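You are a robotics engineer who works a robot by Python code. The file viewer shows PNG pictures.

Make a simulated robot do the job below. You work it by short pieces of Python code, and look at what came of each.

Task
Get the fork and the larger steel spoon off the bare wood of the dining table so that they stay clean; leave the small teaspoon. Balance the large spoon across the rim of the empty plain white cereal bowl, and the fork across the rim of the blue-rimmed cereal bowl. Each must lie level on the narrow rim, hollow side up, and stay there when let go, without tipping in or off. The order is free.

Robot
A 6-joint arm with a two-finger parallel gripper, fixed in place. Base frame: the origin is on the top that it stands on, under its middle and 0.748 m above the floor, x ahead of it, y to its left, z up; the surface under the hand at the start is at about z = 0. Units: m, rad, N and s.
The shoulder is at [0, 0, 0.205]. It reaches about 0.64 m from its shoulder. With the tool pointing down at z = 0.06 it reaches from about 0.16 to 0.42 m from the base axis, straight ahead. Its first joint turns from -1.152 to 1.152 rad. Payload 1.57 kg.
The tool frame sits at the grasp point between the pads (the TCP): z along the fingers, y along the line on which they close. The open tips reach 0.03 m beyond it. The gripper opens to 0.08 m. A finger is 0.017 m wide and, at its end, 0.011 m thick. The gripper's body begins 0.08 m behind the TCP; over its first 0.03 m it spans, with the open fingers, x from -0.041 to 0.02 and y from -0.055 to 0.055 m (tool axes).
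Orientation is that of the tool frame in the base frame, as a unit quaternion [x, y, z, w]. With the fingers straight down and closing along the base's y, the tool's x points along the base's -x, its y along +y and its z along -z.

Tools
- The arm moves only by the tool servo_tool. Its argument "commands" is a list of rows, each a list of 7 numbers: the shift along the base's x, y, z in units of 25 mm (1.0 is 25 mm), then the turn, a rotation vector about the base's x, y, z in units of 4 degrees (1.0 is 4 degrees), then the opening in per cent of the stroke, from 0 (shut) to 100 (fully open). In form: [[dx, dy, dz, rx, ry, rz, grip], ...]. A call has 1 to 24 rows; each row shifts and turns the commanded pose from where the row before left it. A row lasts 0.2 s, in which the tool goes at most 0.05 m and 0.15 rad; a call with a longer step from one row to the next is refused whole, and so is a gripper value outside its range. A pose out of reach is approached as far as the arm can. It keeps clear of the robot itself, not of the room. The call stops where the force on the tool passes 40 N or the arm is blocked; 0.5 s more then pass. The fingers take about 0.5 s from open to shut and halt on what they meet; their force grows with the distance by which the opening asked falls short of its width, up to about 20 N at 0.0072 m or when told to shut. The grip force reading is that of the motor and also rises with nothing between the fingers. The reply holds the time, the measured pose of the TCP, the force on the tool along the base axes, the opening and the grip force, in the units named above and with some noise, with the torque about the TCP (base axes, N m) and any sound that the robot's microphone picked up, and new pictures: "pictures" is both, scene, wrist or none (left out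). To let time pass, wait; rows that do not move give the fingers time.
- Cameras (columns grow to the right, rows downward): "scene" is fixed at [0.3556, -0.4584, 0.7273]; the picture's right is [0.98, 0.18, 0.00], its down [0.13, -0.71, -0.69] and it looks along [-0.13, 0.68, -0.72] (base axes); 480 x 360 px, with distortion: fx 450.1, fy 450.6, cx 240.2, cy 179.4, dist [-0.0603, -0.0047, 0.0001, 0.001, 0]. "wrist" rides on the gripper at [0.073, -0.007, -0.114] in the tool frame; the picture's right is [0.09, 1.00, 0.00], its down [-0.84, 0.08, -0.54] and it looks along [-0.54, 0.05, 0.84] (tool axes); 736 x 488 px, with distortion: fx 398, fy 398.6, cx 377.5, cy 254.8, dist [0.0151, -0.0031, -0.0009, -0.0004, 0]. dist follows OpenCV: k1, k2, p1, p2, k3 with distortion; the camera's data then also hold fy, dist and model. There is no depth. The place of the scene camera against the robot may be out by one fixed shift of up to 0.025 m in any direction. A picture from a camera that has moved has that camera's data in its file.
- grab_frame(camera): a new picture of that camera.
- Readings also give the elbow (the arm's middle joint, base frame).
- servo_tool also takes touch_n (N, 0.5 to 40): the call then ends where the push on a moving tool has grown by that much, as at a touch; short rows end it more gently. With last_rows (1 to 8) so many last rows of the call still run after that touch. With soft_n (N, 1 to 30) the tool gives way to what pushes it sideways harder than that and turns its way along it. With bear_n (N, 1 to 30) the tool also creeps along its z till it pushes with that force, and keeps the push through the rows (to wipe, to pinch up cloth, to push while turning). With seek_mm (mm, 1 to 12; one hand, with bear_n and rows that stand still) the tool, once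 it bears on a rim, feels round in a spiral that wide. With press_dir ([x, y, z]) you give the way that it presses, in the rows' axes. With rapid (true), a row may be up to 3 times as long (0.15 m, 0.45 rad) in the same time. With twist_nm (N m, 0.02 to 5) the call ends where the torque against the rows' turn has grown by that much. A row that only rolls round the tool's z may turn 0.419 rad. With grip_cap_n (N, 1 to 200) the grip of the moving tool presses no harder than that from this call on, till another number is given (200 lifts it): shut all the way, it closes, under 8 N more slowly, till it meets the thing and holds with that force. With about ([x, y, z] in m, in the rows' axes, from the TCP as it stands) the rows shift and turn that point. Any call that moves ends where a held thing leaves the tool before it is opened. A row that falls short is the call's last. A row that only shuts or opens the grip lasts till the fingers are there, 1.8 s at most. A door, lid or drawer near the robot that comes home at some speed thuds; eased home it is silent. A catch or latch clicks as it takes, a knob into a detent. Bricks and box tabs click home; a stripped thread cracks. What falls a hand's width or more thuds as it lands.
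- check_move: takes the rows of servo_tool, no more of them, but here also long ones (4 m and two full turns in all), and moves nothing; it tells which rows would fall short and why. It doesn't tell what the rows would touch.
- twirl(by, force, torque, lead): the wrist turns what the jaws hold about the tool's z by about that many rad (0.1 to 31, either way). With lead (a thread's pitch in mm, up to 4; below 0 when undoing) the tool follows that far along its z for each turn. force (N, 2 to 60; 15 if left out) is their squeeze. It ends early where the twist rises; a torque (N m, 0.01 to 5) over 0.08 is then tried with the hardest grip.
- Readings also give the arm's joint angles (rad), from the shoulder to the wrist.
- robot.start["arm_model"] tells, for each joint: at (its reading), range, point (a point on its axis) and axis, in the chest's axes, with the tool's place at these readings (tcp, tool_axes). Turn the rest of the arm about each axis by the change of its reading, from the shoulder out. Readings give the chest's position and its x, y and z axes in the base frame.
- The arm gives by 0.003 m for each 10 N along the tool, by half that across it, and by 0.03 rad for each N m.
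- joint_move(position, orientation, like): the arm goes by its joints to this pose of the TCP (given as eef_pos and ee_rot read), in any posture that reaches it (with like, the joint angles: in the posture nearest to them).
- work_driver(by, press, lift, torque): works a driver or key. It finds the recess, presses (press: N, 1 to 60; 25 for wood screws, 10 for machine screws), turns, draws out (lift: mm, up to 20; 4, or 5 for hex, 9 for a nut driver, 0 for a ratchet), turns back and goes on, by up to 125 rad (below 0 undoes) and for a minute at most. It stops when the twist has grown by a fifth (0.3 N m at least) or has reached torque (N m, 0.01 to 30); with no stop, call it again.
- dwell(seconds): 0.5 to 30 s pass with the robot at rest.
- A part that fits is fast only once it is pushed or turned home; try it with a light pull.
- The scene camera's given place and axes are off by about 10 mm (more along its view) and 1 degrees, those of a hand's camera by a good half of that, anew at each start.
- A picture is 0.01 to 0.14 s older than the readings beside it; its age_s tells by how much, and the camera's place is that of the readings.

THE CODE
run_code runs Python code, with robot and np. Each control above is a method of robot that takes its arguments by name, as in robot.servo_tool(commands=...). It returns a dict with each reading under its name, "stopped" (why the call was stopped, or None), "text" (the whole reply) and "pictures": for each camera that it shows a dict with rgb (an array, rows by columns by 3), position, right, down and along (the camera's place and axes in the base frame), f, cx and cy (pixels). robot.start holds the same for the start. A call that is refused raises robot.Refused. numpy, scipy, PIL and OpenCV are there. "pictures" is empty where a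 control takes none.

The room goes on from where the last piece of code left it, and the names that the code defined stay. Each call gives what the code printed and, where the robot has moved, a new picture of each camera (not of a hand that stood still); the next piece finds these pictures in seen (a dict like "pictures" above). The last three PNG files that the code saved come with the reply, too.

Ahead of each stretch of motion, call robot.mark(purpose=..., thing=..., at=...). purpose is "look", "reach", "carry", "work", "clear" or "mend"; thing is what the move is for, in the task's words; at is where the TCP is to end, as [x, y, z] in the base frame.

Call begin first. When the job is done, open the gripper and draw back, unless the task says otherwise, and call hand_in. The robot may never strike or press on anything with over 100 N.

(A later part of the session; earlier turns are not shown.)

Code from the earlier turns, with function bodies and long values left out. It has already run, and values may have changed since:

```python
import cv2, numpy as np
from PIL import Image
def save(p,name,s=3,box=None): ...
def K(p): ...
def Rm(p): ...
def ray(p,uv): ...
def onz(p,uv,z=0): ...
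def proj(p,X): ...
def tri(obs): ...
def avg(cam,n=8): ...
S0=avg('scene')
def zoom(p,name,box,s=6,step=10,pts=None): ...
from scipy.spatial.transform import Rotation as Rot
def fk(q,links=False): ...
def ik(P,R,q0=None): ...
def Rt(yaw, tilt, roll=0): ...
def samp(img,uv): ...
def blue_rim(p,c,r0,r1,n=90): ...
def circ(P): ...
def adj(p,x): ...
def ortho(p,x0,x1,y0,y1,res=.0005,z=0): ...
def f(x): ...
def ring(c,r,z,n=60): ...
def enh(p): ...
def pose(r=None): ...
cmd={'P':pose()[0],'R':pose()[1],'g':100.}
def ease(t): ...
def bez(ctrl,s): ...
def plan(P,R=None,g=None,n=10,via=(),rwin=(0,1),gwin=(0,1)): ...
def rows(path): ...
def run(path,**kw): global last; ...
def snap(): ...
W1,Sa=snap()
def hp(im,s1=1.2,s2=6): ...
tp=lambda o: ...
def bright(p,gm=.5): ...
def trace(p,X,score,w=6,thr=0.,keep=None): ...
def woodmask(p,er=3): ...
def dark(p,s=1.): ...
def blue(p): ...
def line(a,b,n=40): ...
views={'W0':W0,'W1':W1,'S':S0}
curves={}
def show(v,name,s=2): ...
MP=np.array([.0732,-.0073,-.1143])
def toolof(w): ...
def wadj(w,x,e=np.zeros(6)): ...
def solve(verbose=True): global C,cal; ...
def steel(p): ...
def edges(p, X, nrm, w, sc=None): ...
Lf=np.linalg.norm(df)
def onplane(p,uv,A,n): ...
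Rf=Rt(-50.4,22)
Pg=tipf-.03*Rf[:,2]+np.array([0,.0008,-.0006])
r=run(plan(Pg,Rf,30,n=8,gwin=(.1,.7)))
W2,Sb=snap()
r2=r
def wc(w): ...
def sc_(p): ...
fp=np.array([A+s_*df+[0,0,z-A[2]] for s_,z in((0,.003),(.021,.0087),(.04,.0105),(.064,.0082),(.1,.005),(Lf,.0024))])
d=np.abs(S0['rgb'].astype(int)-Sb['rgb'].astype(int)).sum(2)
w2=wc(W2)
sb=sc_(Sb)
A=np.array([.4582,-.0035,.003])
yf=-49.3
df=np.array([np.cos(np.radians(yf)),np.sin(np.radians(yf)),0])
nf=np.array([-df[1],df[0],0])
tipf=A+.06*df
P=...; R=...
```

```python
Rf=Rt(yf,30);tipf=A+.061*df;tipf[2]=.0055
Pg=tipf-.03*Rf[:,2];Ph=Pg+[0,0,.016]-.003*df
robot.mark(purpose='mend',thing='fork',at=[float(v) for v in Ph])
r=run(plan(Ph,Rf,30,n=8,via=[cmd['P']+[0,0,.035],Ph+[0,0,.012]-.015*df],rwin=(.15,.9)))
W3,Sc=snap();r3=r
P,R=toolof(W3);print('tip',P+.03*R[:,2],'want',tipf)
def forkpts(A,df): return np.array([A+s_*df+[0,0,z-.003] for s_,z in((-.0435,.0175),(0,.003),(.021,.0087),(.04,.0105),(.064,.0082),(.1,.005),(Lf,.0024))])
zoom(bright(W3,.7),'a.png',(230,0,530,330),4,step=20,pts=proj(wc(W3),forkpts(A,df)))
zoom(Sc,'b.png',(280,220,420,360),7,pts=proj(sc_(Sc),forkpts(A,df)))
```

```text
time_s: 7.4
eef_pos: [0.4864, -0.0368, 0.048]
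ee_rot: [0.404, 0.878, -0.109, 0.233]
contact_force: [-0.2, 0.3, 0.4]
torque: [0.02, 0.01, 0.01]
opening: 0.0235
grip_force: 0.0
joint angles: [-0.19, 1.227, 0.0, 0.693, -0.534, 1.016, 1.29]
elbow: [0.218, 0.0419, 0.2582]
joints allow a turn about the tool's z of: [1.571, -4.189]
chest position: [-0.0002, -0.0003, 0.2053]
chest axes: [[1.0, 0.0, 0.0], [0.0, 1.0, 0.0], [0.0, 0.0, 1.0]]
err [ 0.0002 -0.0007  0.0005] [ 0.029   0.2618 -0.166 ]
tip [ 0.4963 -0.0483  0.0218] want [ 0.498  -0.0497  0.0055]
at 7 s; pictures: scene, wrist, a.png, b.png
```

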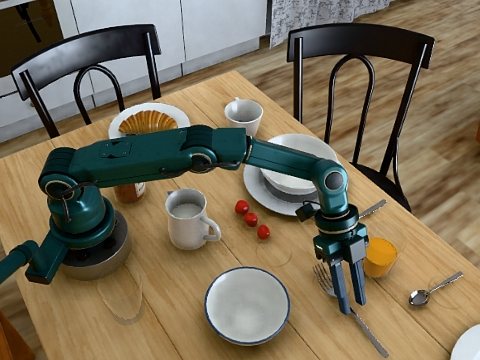

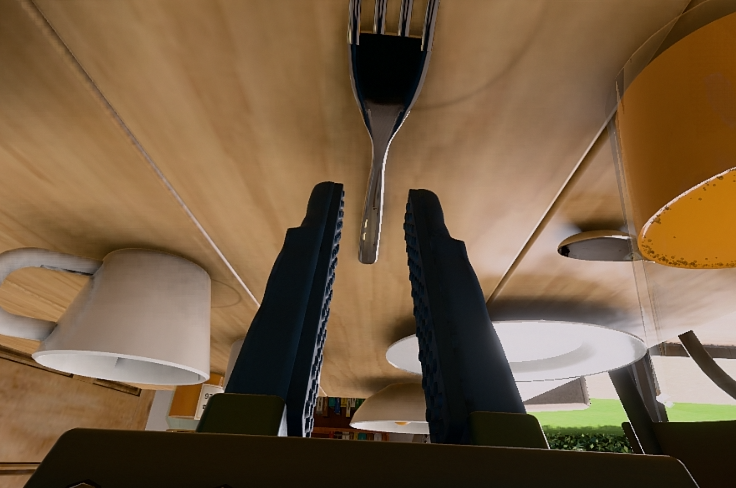

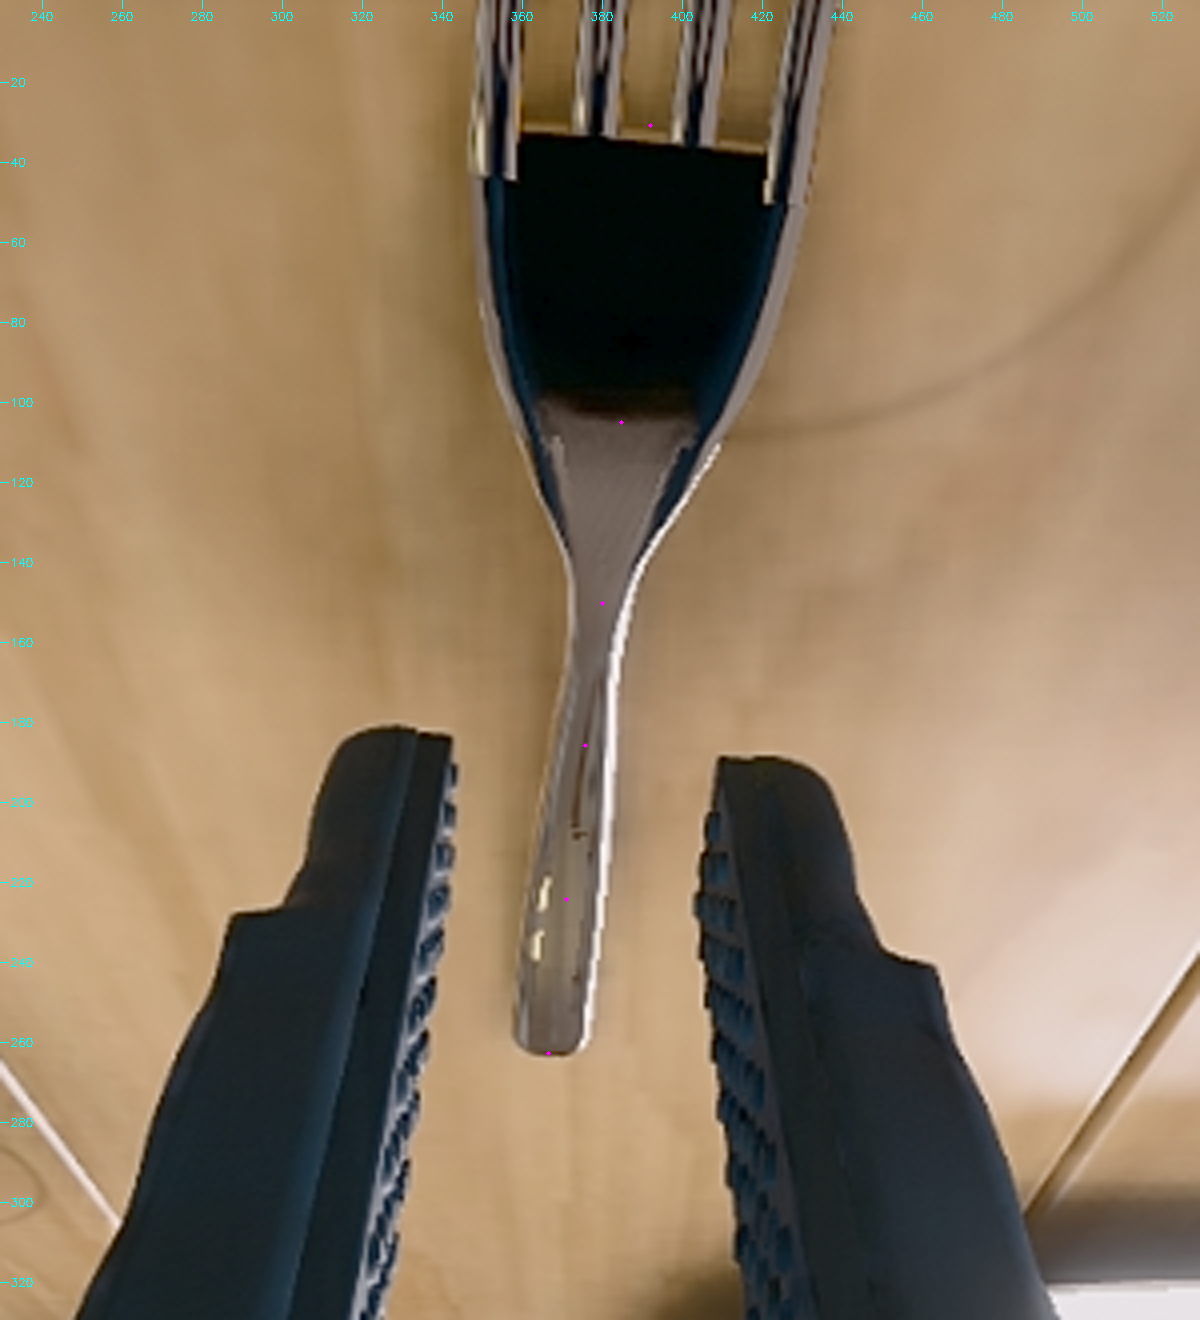

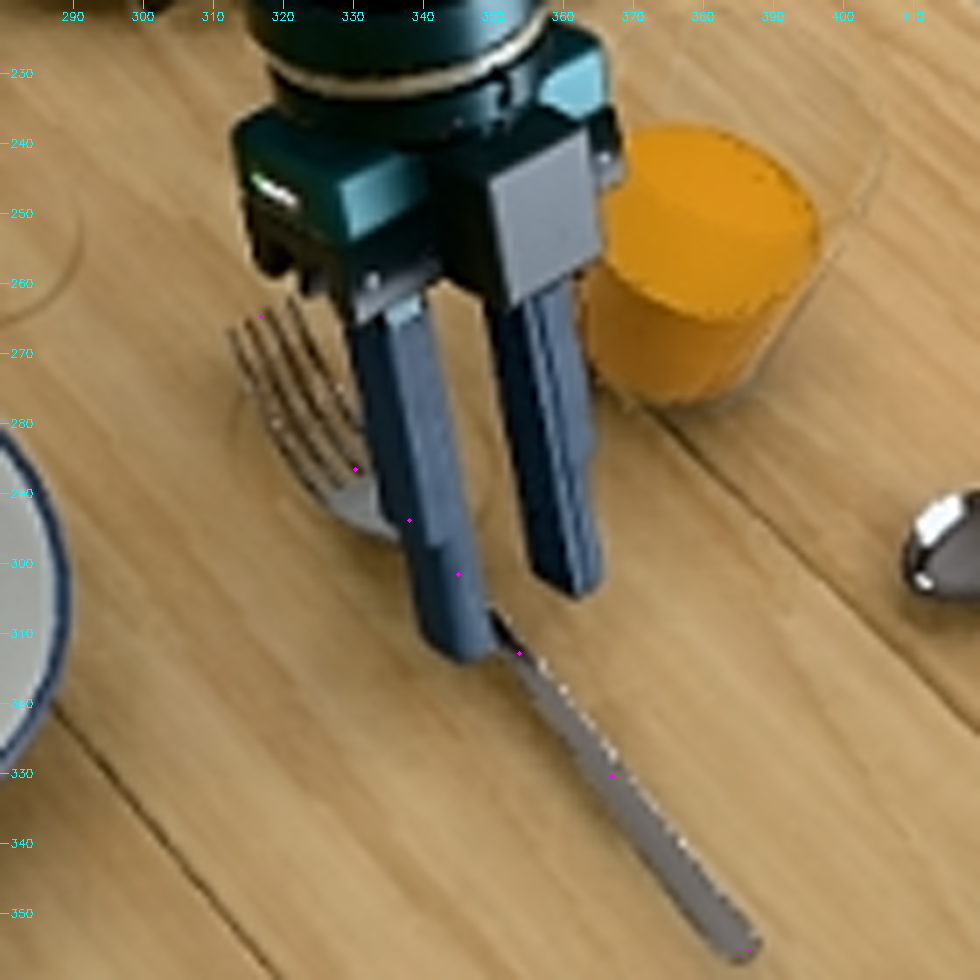

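```python
robot.mark(purpose='reach',thing='fork',at=[float(v) for v in Pg])
path=plan(Pg,Rf,30,n=4)+[(Pg,Rf,30),(Pg,Rf,0)]
r=run(path,grip_cap_n=15)
W4,Sd=snap();r4=r
P,R=toolof(W4);print('tip',P+.03*R[:,2],'want',tipf)
zoom(bright(W4,.7),'a.png',(230,0,530,330),4,step=20,pts=proj(wc(W4),forkpts(A,df)))
zoom(Sd,'b.png',(280,220,420,360),7,pts=proj(sc_(Sd),forkpts(A,df)))
```

```text
time_s: 9.7
eef_pos: [0.488, -0.0383, 0.0319]
ee_rot: [0.404, 0.878, -0.109, 0.234]
contact_force: [0.5, 0.2, 0.1]
mean force: [0.15, -0.11, -0.16]
torque: [0.02, -0.01, 0.03]
opening: 0.007
grip_force: 17.3
joint angles: [-0.183, 1.279, 0.0, 0.665, -0.543, 0.991, 1.299]
elbow: [0.2192, 0.0413, 0.2479]
joints allow a turn about the tool's z of: [1.571, -4.189]
chest position: [-0.0002, -0.0003, 0.2053]
chest axes: [[1.0, 0.0, 0.0], [0.0, 1.0, 0.0], [0.0, 0.0, 1.0]]
err [-0.0002  0.0001  0.0004] [-0.0172  0.1612 -0.1536]
tip [ 0.4983 -0.0505  0.0063] want [ 0.498  -0.0497  0.0055]
at 10 s; pictures: scene, wrist, a.png, b.png
```

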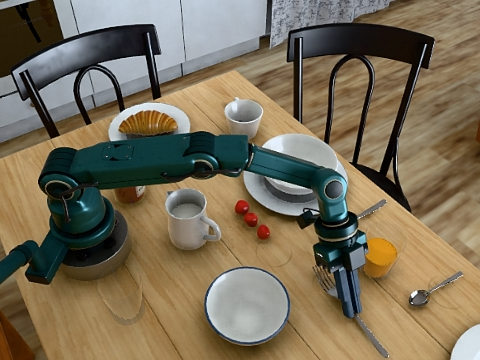

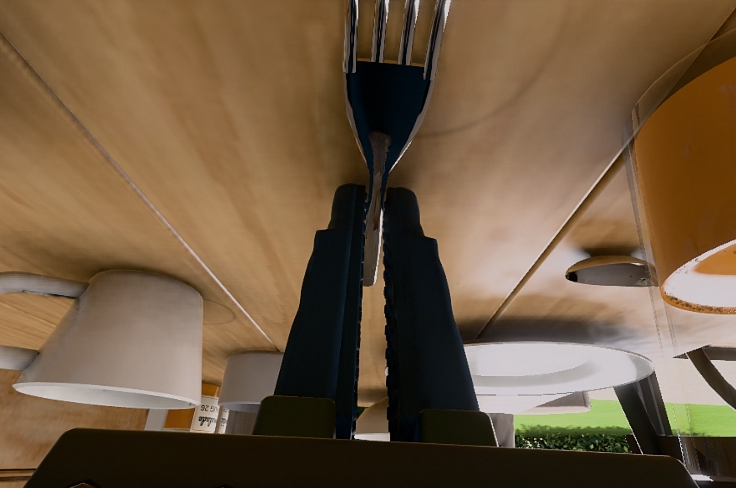

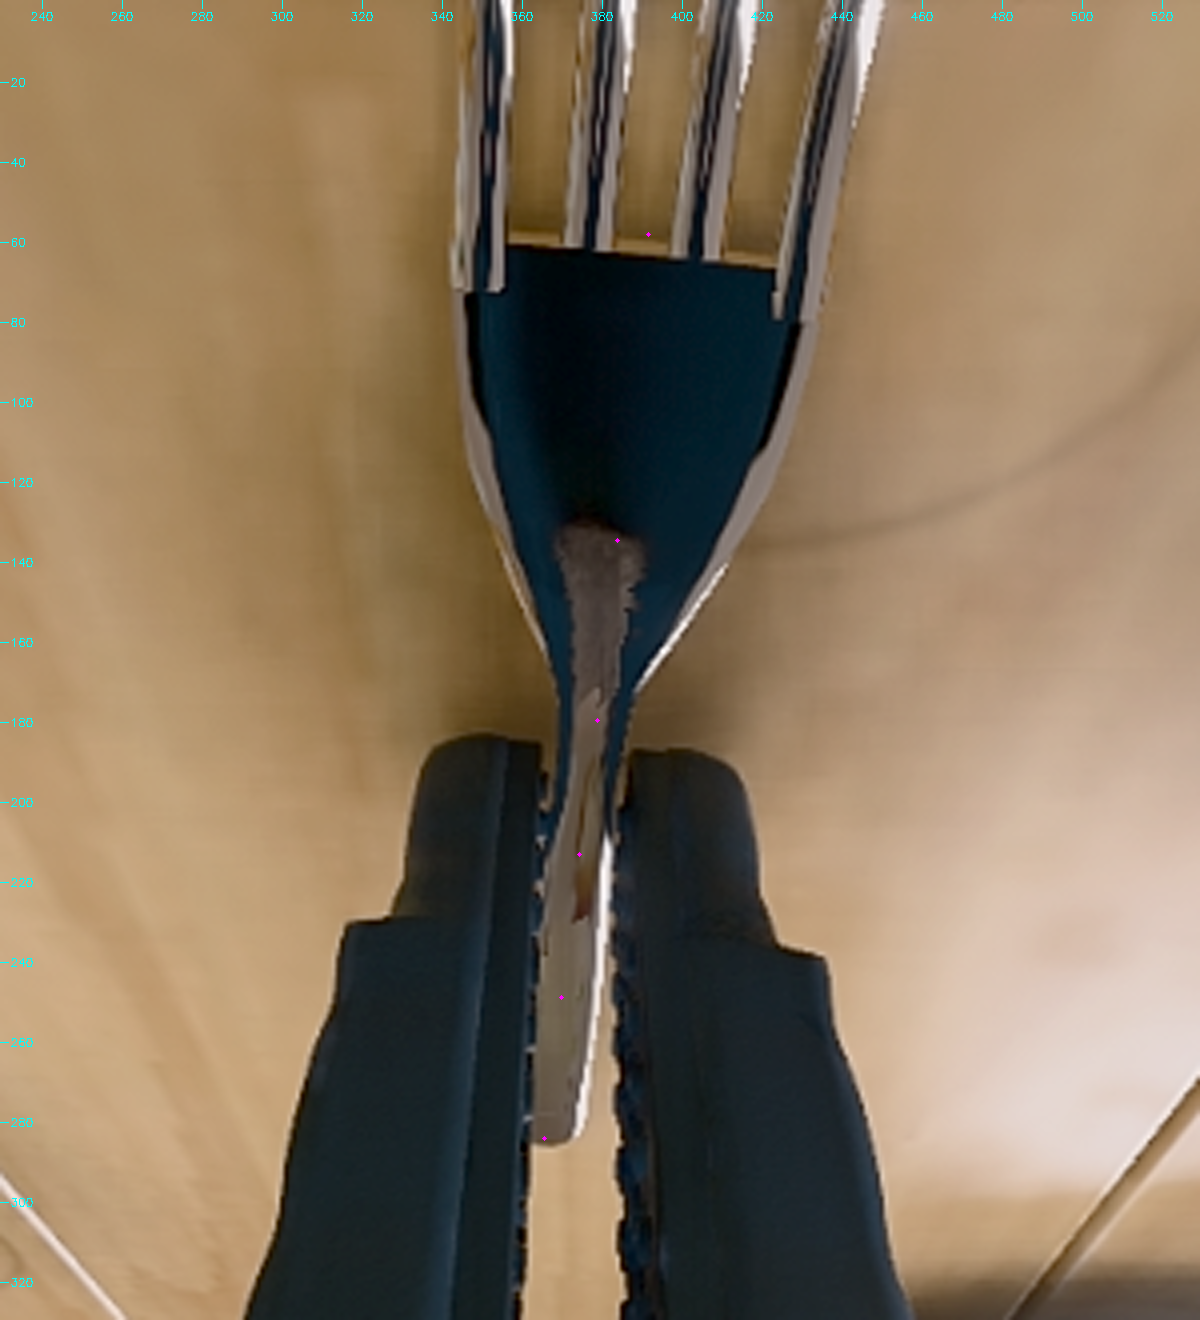

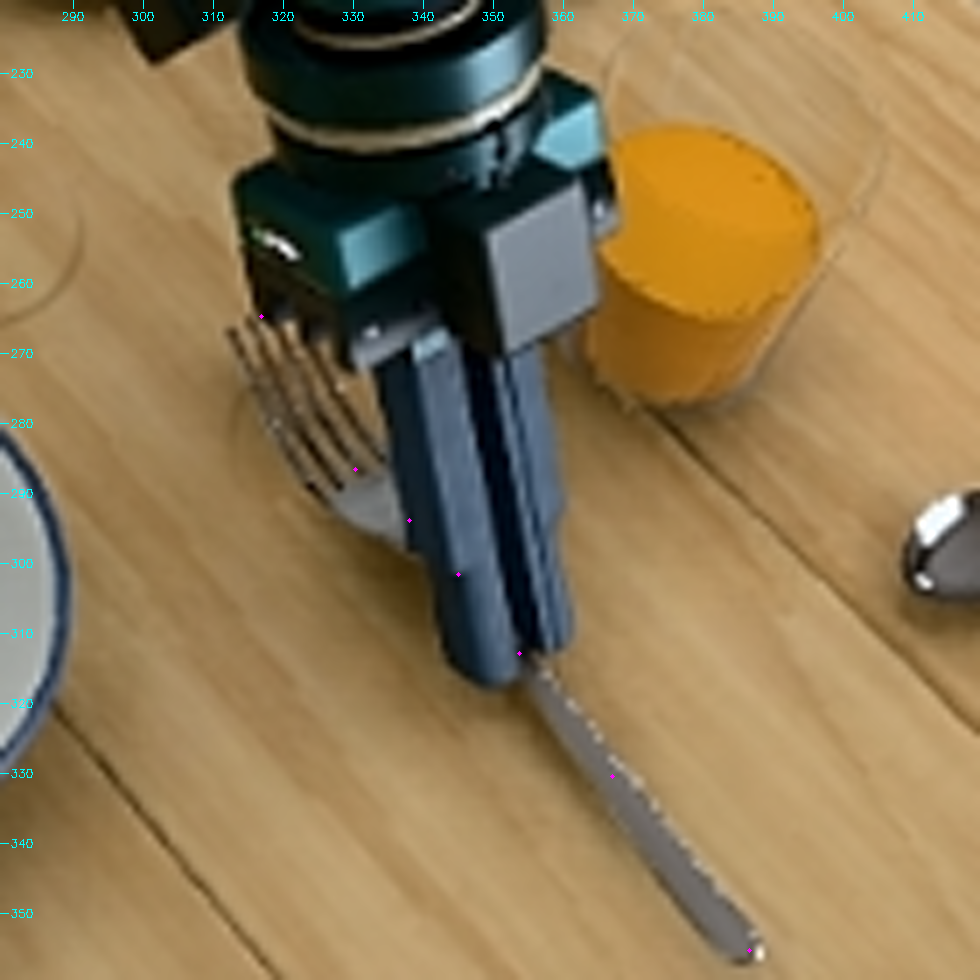

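```python
P4,R4=toolof(W4);A=A+.0007*df
fork_t=(forkpts(A,df)-P4)@R4   # fork points in the tool frame
bc=cal['blue'];shift=np.r_[bc[:2]-(A+.065*df)[:2],.060]
Pp=Pg+shift;Ph=Pp+[0,0,.012]
path=plan(Ph,Rf,0,n=14,via=[Pg+[-.005,0,.11],Ph+[0,0,.04]])
ck=robot.check_move(commands=rows(path))['text'];print(ck,Pp)
if ck.startswith('every'):
    robot.mark(purpose='carry',thing='fork',at=[float(v) for v in Pp])
    r=run(path)
    W5,Se=snap();r5=r
    P,R=toolof(W5);pts=np.r_[P+fork_t@R.T,ring(bc,bc[2],bc[3])]
    zoom(bright(W5,.7),'a.png',(0,0,736,400),2,step=40,pts=proj(wc(W5),pts))
    zoom(Se,'b.png',(175,220,325,360),7,pts=proj(sc_(Se),pts))
```

```text
every row is in reach [ 0.3047 -0.0774  0.0915]
time_s: 12.9
eef_pos: [0.3053, -0.0763, 0.1058]
ee_rot: [0.404, 0.878, -0.109, 0.234]
contact_force: [0.6, -0.2, -0.4]
torque: [0.03, 0.02, 0.0]
opening: 0.007
grip_force: 17.1
joint angles: [-0.103, 0.253, 0.0, 2.297, -1.028, 0.501, 1.864]
elbow: [0.0809, 0.0073, 0.421]
joints allow a turn about the tool's z of: [1.047, -4.887]
chest position: [-0.0002, -0.0003, 0.2053]
chest axes: [[1.0, 0.0, 0.0], [0.0, 1.0, 0.0], [0.0, 0.0, 1.0]]
err [0.0006 0.0011 0.0023] [-0.0172  0.1612 -0.1536]
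at 13 s; pictures: scene, wrist, a.png, b.png
```

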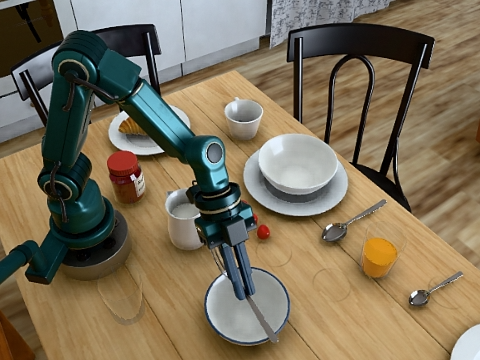

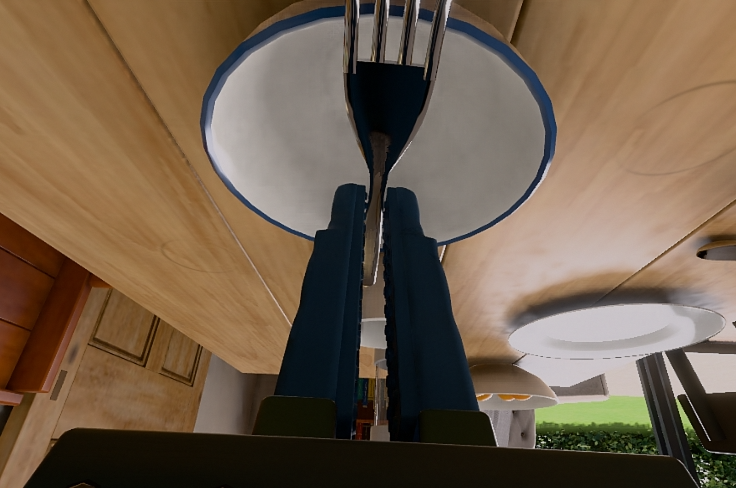

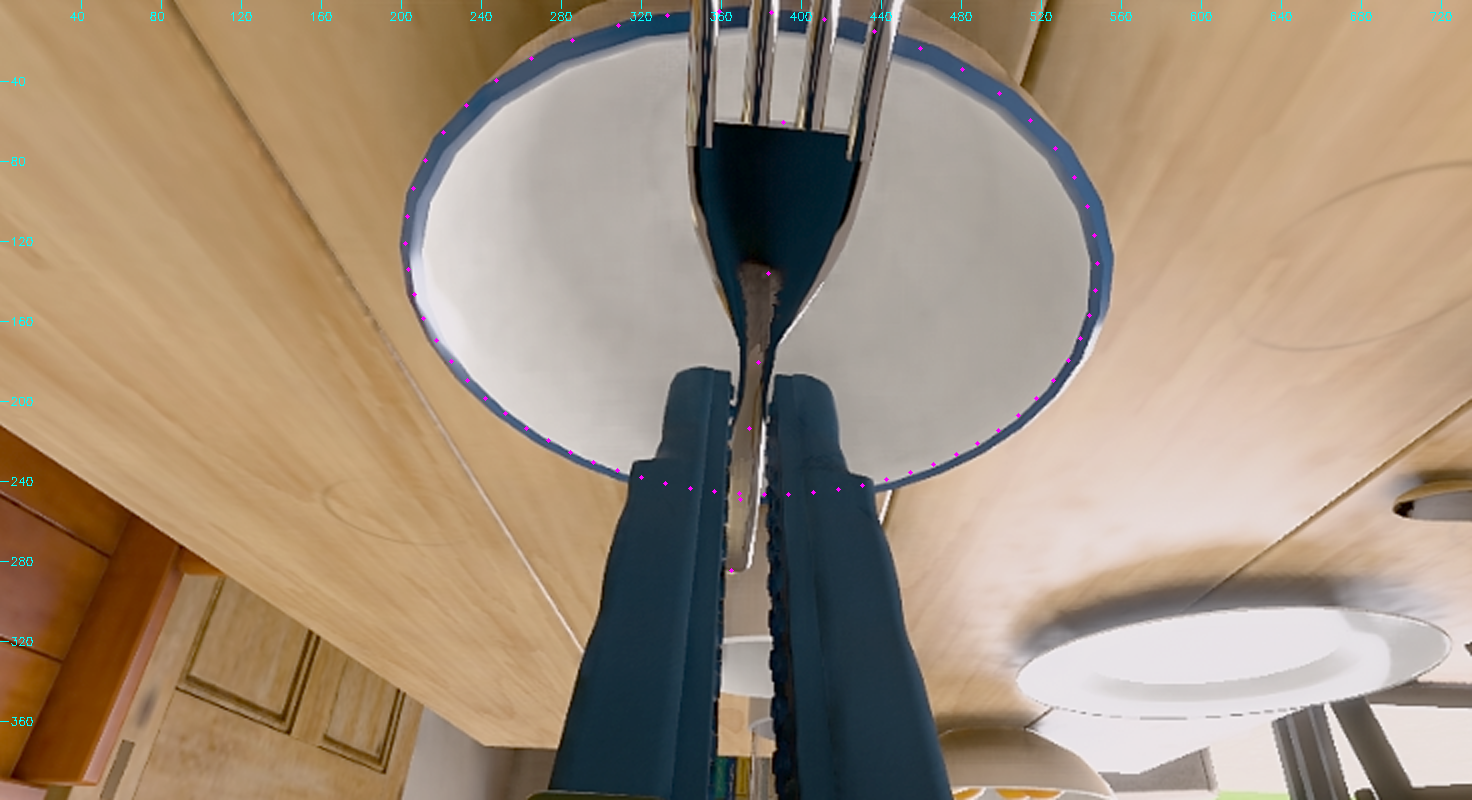

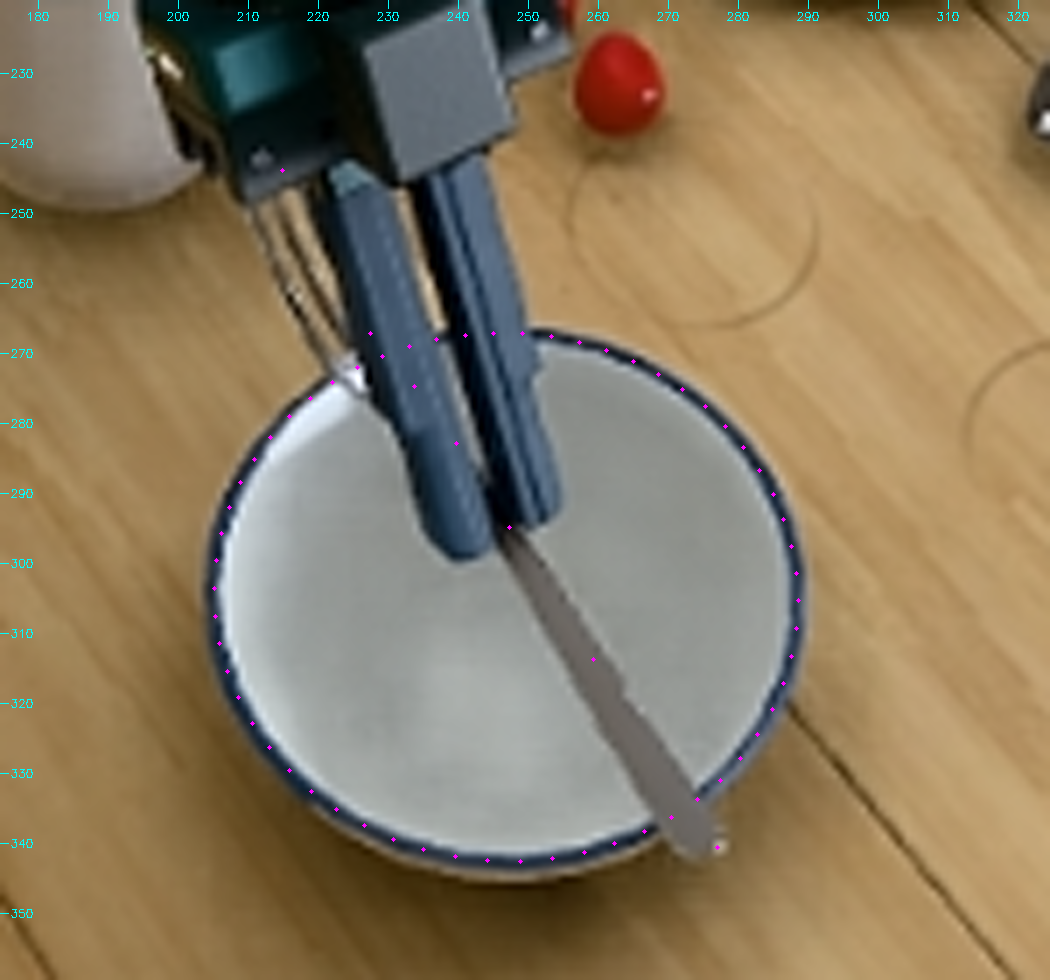

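```python
w5=wc(W5)
u=trace(w5,ring(bc,bc[2],bc[3],160),blue(W5),14,.25)
u=u[~((u[:,0]>335)&(u[:,0]<460)&(u[:,1]<60))&~((u[:,0]>305)&(u[:,0]<445)&(u[:,1]>200))]
for z in(.057,.058,.059,.06,.061):print(z,circ(onz(w5,u,z)),len(u))
views['W5']=W5;curves['blue','W5']=u
for v,Wx in(('W2',W2),('W5',W5),('W3',W3)):
    views[v]=Wx;curves['ring2',v]=trace(wc(Wx),ring(cal['ring2'],.0342,0),dark(Wx,2),8,.012,woodmask(Wx,5));print(v,len(curves['ring2',v]))
solve()
P,R=toolof(adj(W5,cal['eW5']));F=P+fork_t@R.T;bc=cal['blue'];print(np.c_[(F-np.r_[bc[:2],0])@df,(F-np.r_[bc[:2],0])@nf,F[:,2]-bc[3]])
zoom(bright(W5,.7),'a.png',(440,0,580,220),6,step=20,pts=u)
zoom(bright(W1,.7),'b.png',(60,140,170,280),8,step=20,pts=curves['blue','W1'])
```

```text
0.057 [ 0.3208 -0.0944  0.0698  0.0003] 108
0.058 [ 0.32   -0.0935  0.0692  0.0003] 108
0.059 [ 0.3191 -0.0926  0.0685  0.0003] 108
0.06 [ 0.3183 -0.0917  0.0679  0.0003] 108
0.061 [ 0.3174 -0.0908  0.0673  0.0003] 108
W2 28
W5 33
W3 16
w [ 0.0022  0.003   0.0058 -0.0002 -0.0017  0.0101] +- [0.0004 0.0005 0.0009 0.0019 0.0024 0.0018]
s [ 0.0077  0.0058 -0.0039  0.0031 -0.0109 -0.0081] +- [0.0028 0.0023 0.0026 0.0033 0.0029 0.0033]
tip [0.0083 0.0009 0.0296] +- [0.0001 0.0002 0.0008]
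tz [0.0001] +- [0.0007]
ring1 [0.3464 0.0571 0.0342] +- [0.0006 0.0007 0.0002]
ring2 [0.4603 0.0043 0.0342] +- [0.0006 0.0006 0.0001]
blue [ 0.3179 -0.092   0.0679  0.0587] +- [0.0005 0.0005 0.0002 0.0007]
white [0.3687 0.256  0.0831 0.0653] +- [0.0013 0.002  0.0005 0.002 ]
seamA [0.7854 0.401 ] +- [0.0063 0.0021]
seamB [0.7852 0.2174] +- [0.0042 0.0014]
eW0 [ 0.0005 -0.0002  0.0004 -0.0002 -0.0013  0.0022] +- [0.0006 0.0006 0.0007 0.0017 0.0016 0.0018]
eW1 [-0.0001  0.0007 -0.0002  0.0014 -0.0009 -0.002 ] +- [0.0005 0.0005 0.0005 0.0017 0.0016 0.0018]
eW5 [-0.0003 -0.0003 -0.0008  0.0016  0.0009 -0.0011] +- [0.0005 0.0005 0.0005 0.0018 0.0015 0.0017]
eW2 [-0.0004 -0.      0.0005 -0.0007  0.0002 -0.0003] +- [0.0005 0.0005 0.0005 0.0019 0.0018 0.002 ]
eW3 [ 0.0003 -0.      0.0001 -0.0001 -0.0003  0.0001] +- [0.0005 0.0005 0.0005 0.0019 0.0019 0.002 ]
{('ring1', 'W0'): 0.96, ('ring2', 'W0'): 0.51, ('seamA', 'W0'): 0.07, ('seamB', 'W0'): 0.08, ('blue', 'W0'): 0.14, ('ring2', 'W1'): 0.7, ('seamA', 'W1'): 0.06, ('seamB', 'W1'): 0.19, ('blue', 'W1'): 0.38, ('ring1', 'S'): 1.13, ('ring2', 'S'): 0.99, ('seamA', 'S'): 0.11, ('seamB', 'S'): 0.13, ('blue', 'S'): 0.16, ('white', 'S'): 0.37, ('white', 'W0'): 0.48, ('blue', 'W5'): 0.38, ('ring2', 'W2'): 0.54, ('ring2', 'W5'): 1.97, ('ring2', 'W3'): 0.93, 'tipw': 0.43, 'tips': 0.33, 'tom1': 0.17, 'tom2': 0.03, 'root': 1.12, 'fend': 0.45, 'tsp': 0.49, 'pw': 0.69, 'ps': 0.46, 'pt': 0.42, 'tz': 0.09, 'eW0': 0.64, 'eW1': 0.67, 'eW5': 0.69, 'eW2': 0.37, 'eW3': 0.18}
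tom1 (array([0.2677, 0.145 , 0.0158]), [array([-0.1,  0.1]), array([0.2, 0.2])])
tom2 (array([0.2911, 0.119 , 0.0122]), [array([-0., -0.]), array([0., 0.])])
root (array([0.4224, 0.0547, 0.0027]), [array([0.2, 0.1]), array([0.3, 0.4]), array([-1.7, -1.3])])
fend (array([ 0.5178, -0.0602,  0.0025]), [array([ 0.4, -0.2]), array([-0. , -0.2]), array([-0.7, -0.2])])
tsp (array([0.706 , 0.0726, 0.0011]), [array([ 0.1, -0.1]), array([0.2, 0.2]), array([-0.8, -0.3])])
[[-0.1084 -0.0002  0.031 ]
 [-0.0649 -0.0001  0.0164]
 [-0.0439 -0.0001  0.0221]
 [-0.0249 -0.0001  0.0238]
 [-0.0009 -0.0001  0.0215]
 [ 0.0351 -0.      0.0182]
 [ 0.0845 -0.      0.0155]]
at 13 s; pictures: a.png, b.png
```

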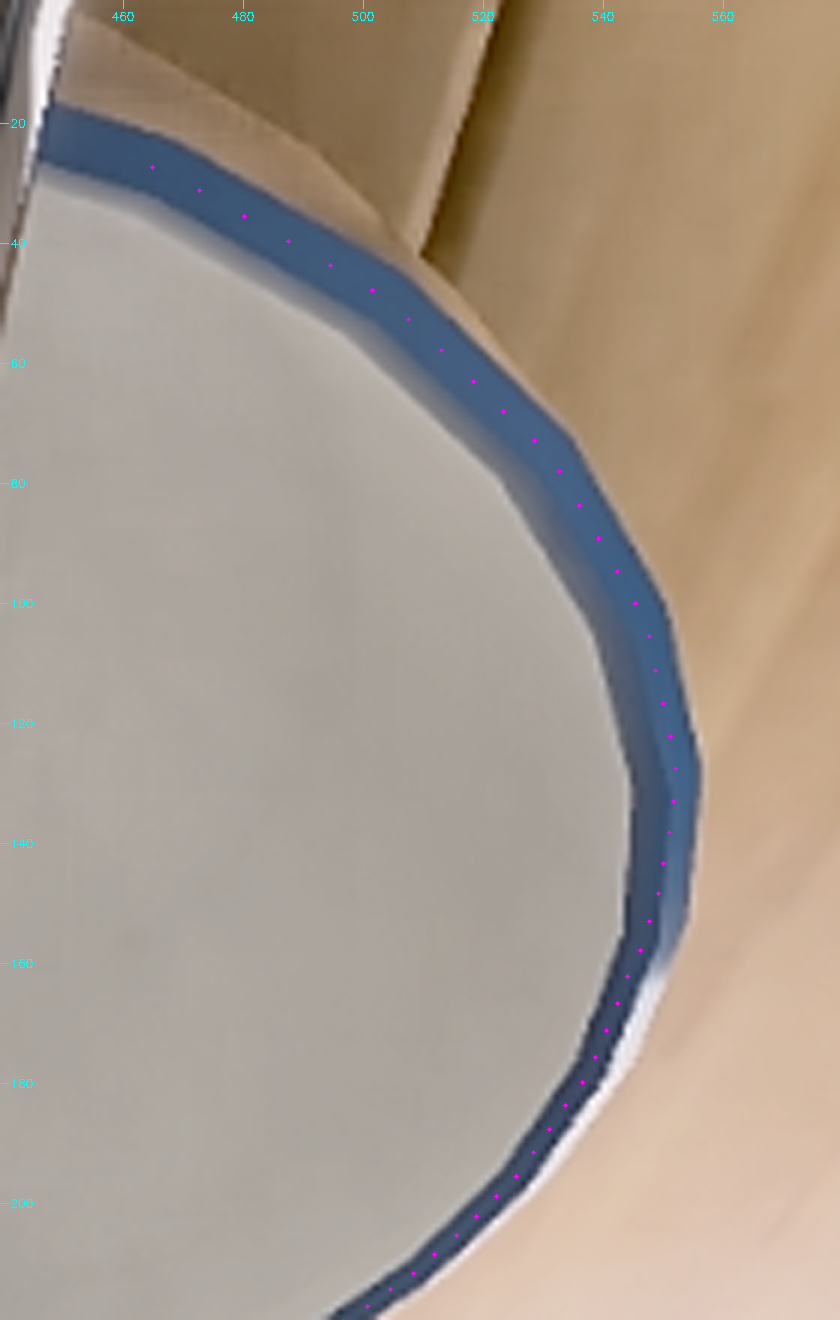

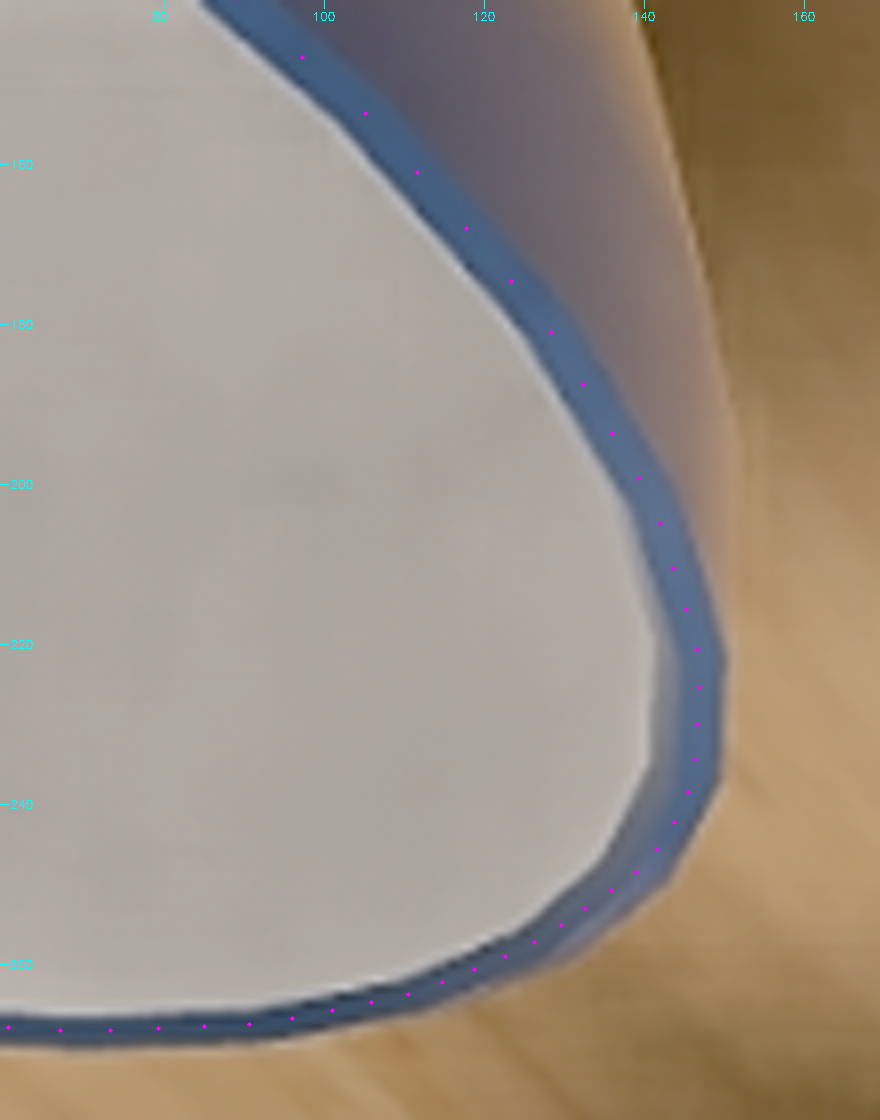

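```python
def down(steps,dxy=(0,0),R=None,nl=3):
    P=cmd['P'].copy();o=[];R=cmd['R'] if R is None else R;rv=Rot.from_matrix(R@cmd['R'].T).as_rotvec()
    for i,s_ in enumerate(steps):
        P=P+np.r_[np.array(dxy)/nl*(i<nl),-s_/1000];o.append((P,Rot.from_rotvec(rv*min(1,(i+1)/nl)).as_matrix()@cmd['R'],cmd['g']))
    return o
r=run(down([2,3,3,2,1]+[.6]*9),touch_n=1.2)
W6,Sf=snap();r6=r
P,R=toolof(W6);print('went',P-toolof(W5)[0]);pts=np.r_[P+fork_t@R.T,ring(bc,bc[2],bc[3])]
zoom(bright(W6,.7),'a.png',(150,0,610,330),3,step=40,pts=proj(wc(W6),pts))
zoom(Sf,'b.png',(175,220,325,360),7,pts=proj(sc_(Sf),pts))
```

```text
time_s: 15.0
eef_pos: [0.3063, -0.0776, 0.0949]
ee_rot: [0.404, 0.878, -0.109, 0.234]
contact_force: [0.2, 0.8, -0.1]
torque: [0.0, 0.0, 0.01]
opening: 0.007
grip_force: 16.2
joint angles: [-0.086, 0.286, 0.0, 2.328, -1.141, 0.463, 1.976]
elbow: [0.0841, 0.0044, 0.4144]
joints allow a turn about the tool's z of: [1.047, -4.887]
chest position: [-0.0002, -0.0003, 0.2053]
chest axes: [[1.0, 0.0, 0.0], [0.0, 1.0, 0.0], [0.0, 0.0, 1.0]]
stopped in row 8: the force on the tool changed by as much as was asked; the commanded pose now lies on the row's line, as far along as the tool got
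err [ 0.0016 -0.0002  0.0078] [-0.0172  0.1612 -0.1536]
went [-0.0007 -0.0007 -0.0121]
at 15 s; pictures: scene, wrist, a.png, b.png
```

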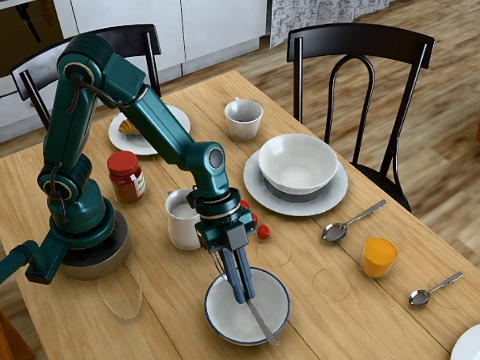

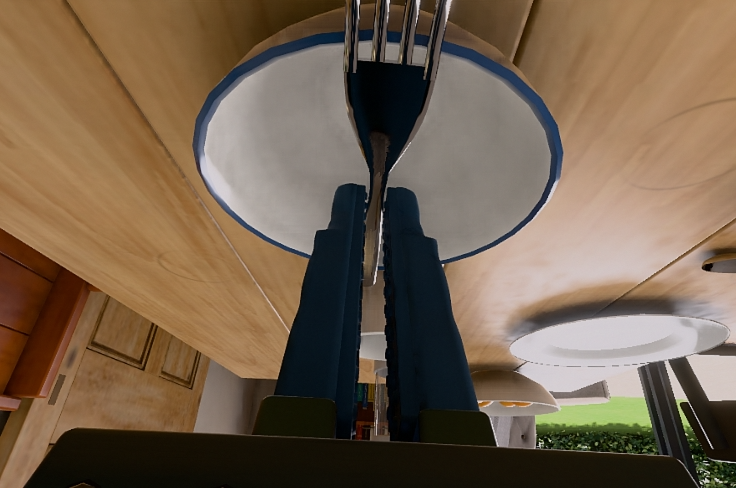

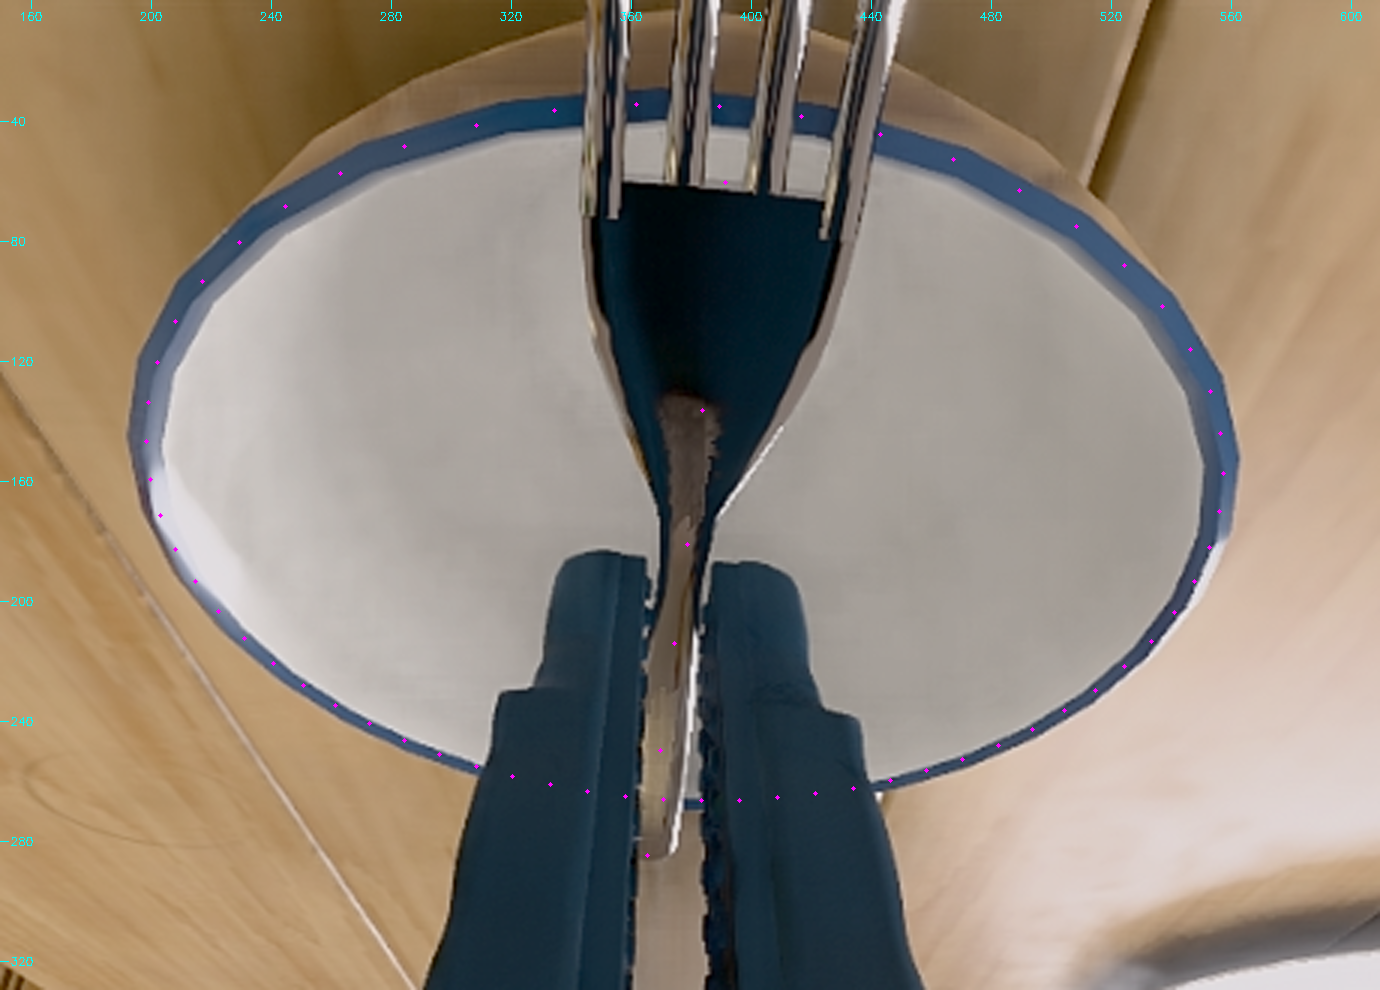

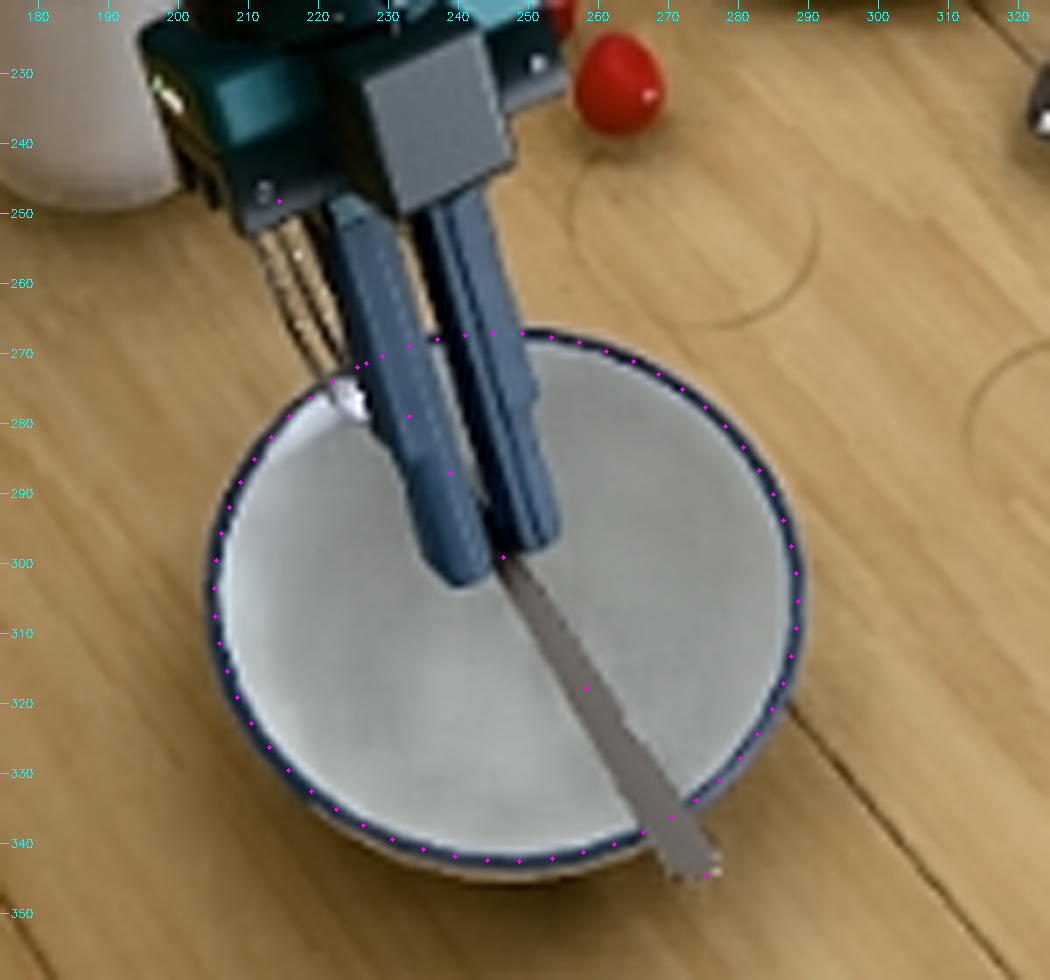

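```python
cmd['P']=np.r_[Ph[:2],.0926];cmd['R']=Rf
Pc=cmd['P']+[0,.008,.045]-.006*np.array([1,0,0])
robot.mark(purpose='clear',thing='fork',at=[float(v) for v in Pc])
P0=cmd['P'].copy()
path=[(P0,Rf,g) for g in(10,17,26,34)]+[(p,R,34) for p,R,g in plan(Pc,Rf,34,n=5)]
r=run(path)
W7,Sg=snap();r7=r
zoom(bright(W7,.7),'a.png',(150,0,610,330),3,step=40,pts=proj(wc(W7),pts))
zoom(Sg,'b.png',(175,220,325,360),7,pts=proj(sc_(Sg),pts))
for k,a,z in (('sp tip',(322,237.8),.012),('sp end',(385.5,199.3),.003),('sp neck',(344.5,224.5),.012)): print(k,onz(C['S'],a,z)[0])
zoom(Sg,'c.png',(310,185,400,250),14)
```

```text
time_s: 17.3
eef_pos: [0.3003, -0.0691, 0.1389]
ee_rot: [0.404, 0.878, -0.109, 0.234]
contact_force: [0.1, -0.9, -0.1]
torque: [-0.02, -0.01, -0.02]
opening: 0.0277
grip_force: 0.1
joint angles: [-0.173, 0.145, 0.0, 2.222, -0.789, 0.649, 1.646]
elbow: [0.0562, 0.0108, 0.4274]
joints allow a turn about the tool's z of: [1.222, -4.538]
chest position: [-0.0002, -0.0003, 0.2053]
chest axes: [[1.0, 0.0, 0.0], [0.0, 1.0, 0.0], [0.0, 0.0, 1.0]]
err [0.0016 0.0003 0.0013] [-0.0172  0.1612 -0.1536]
sp tip [0.4368 0.0981 0.012 ]
sp end [0.5682 0.233  0.003 ]
sp neck [0.48   0.1397 0.012 ]
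at 17 s; pictures: scene, wrist, a.png, b.png, c.png
```

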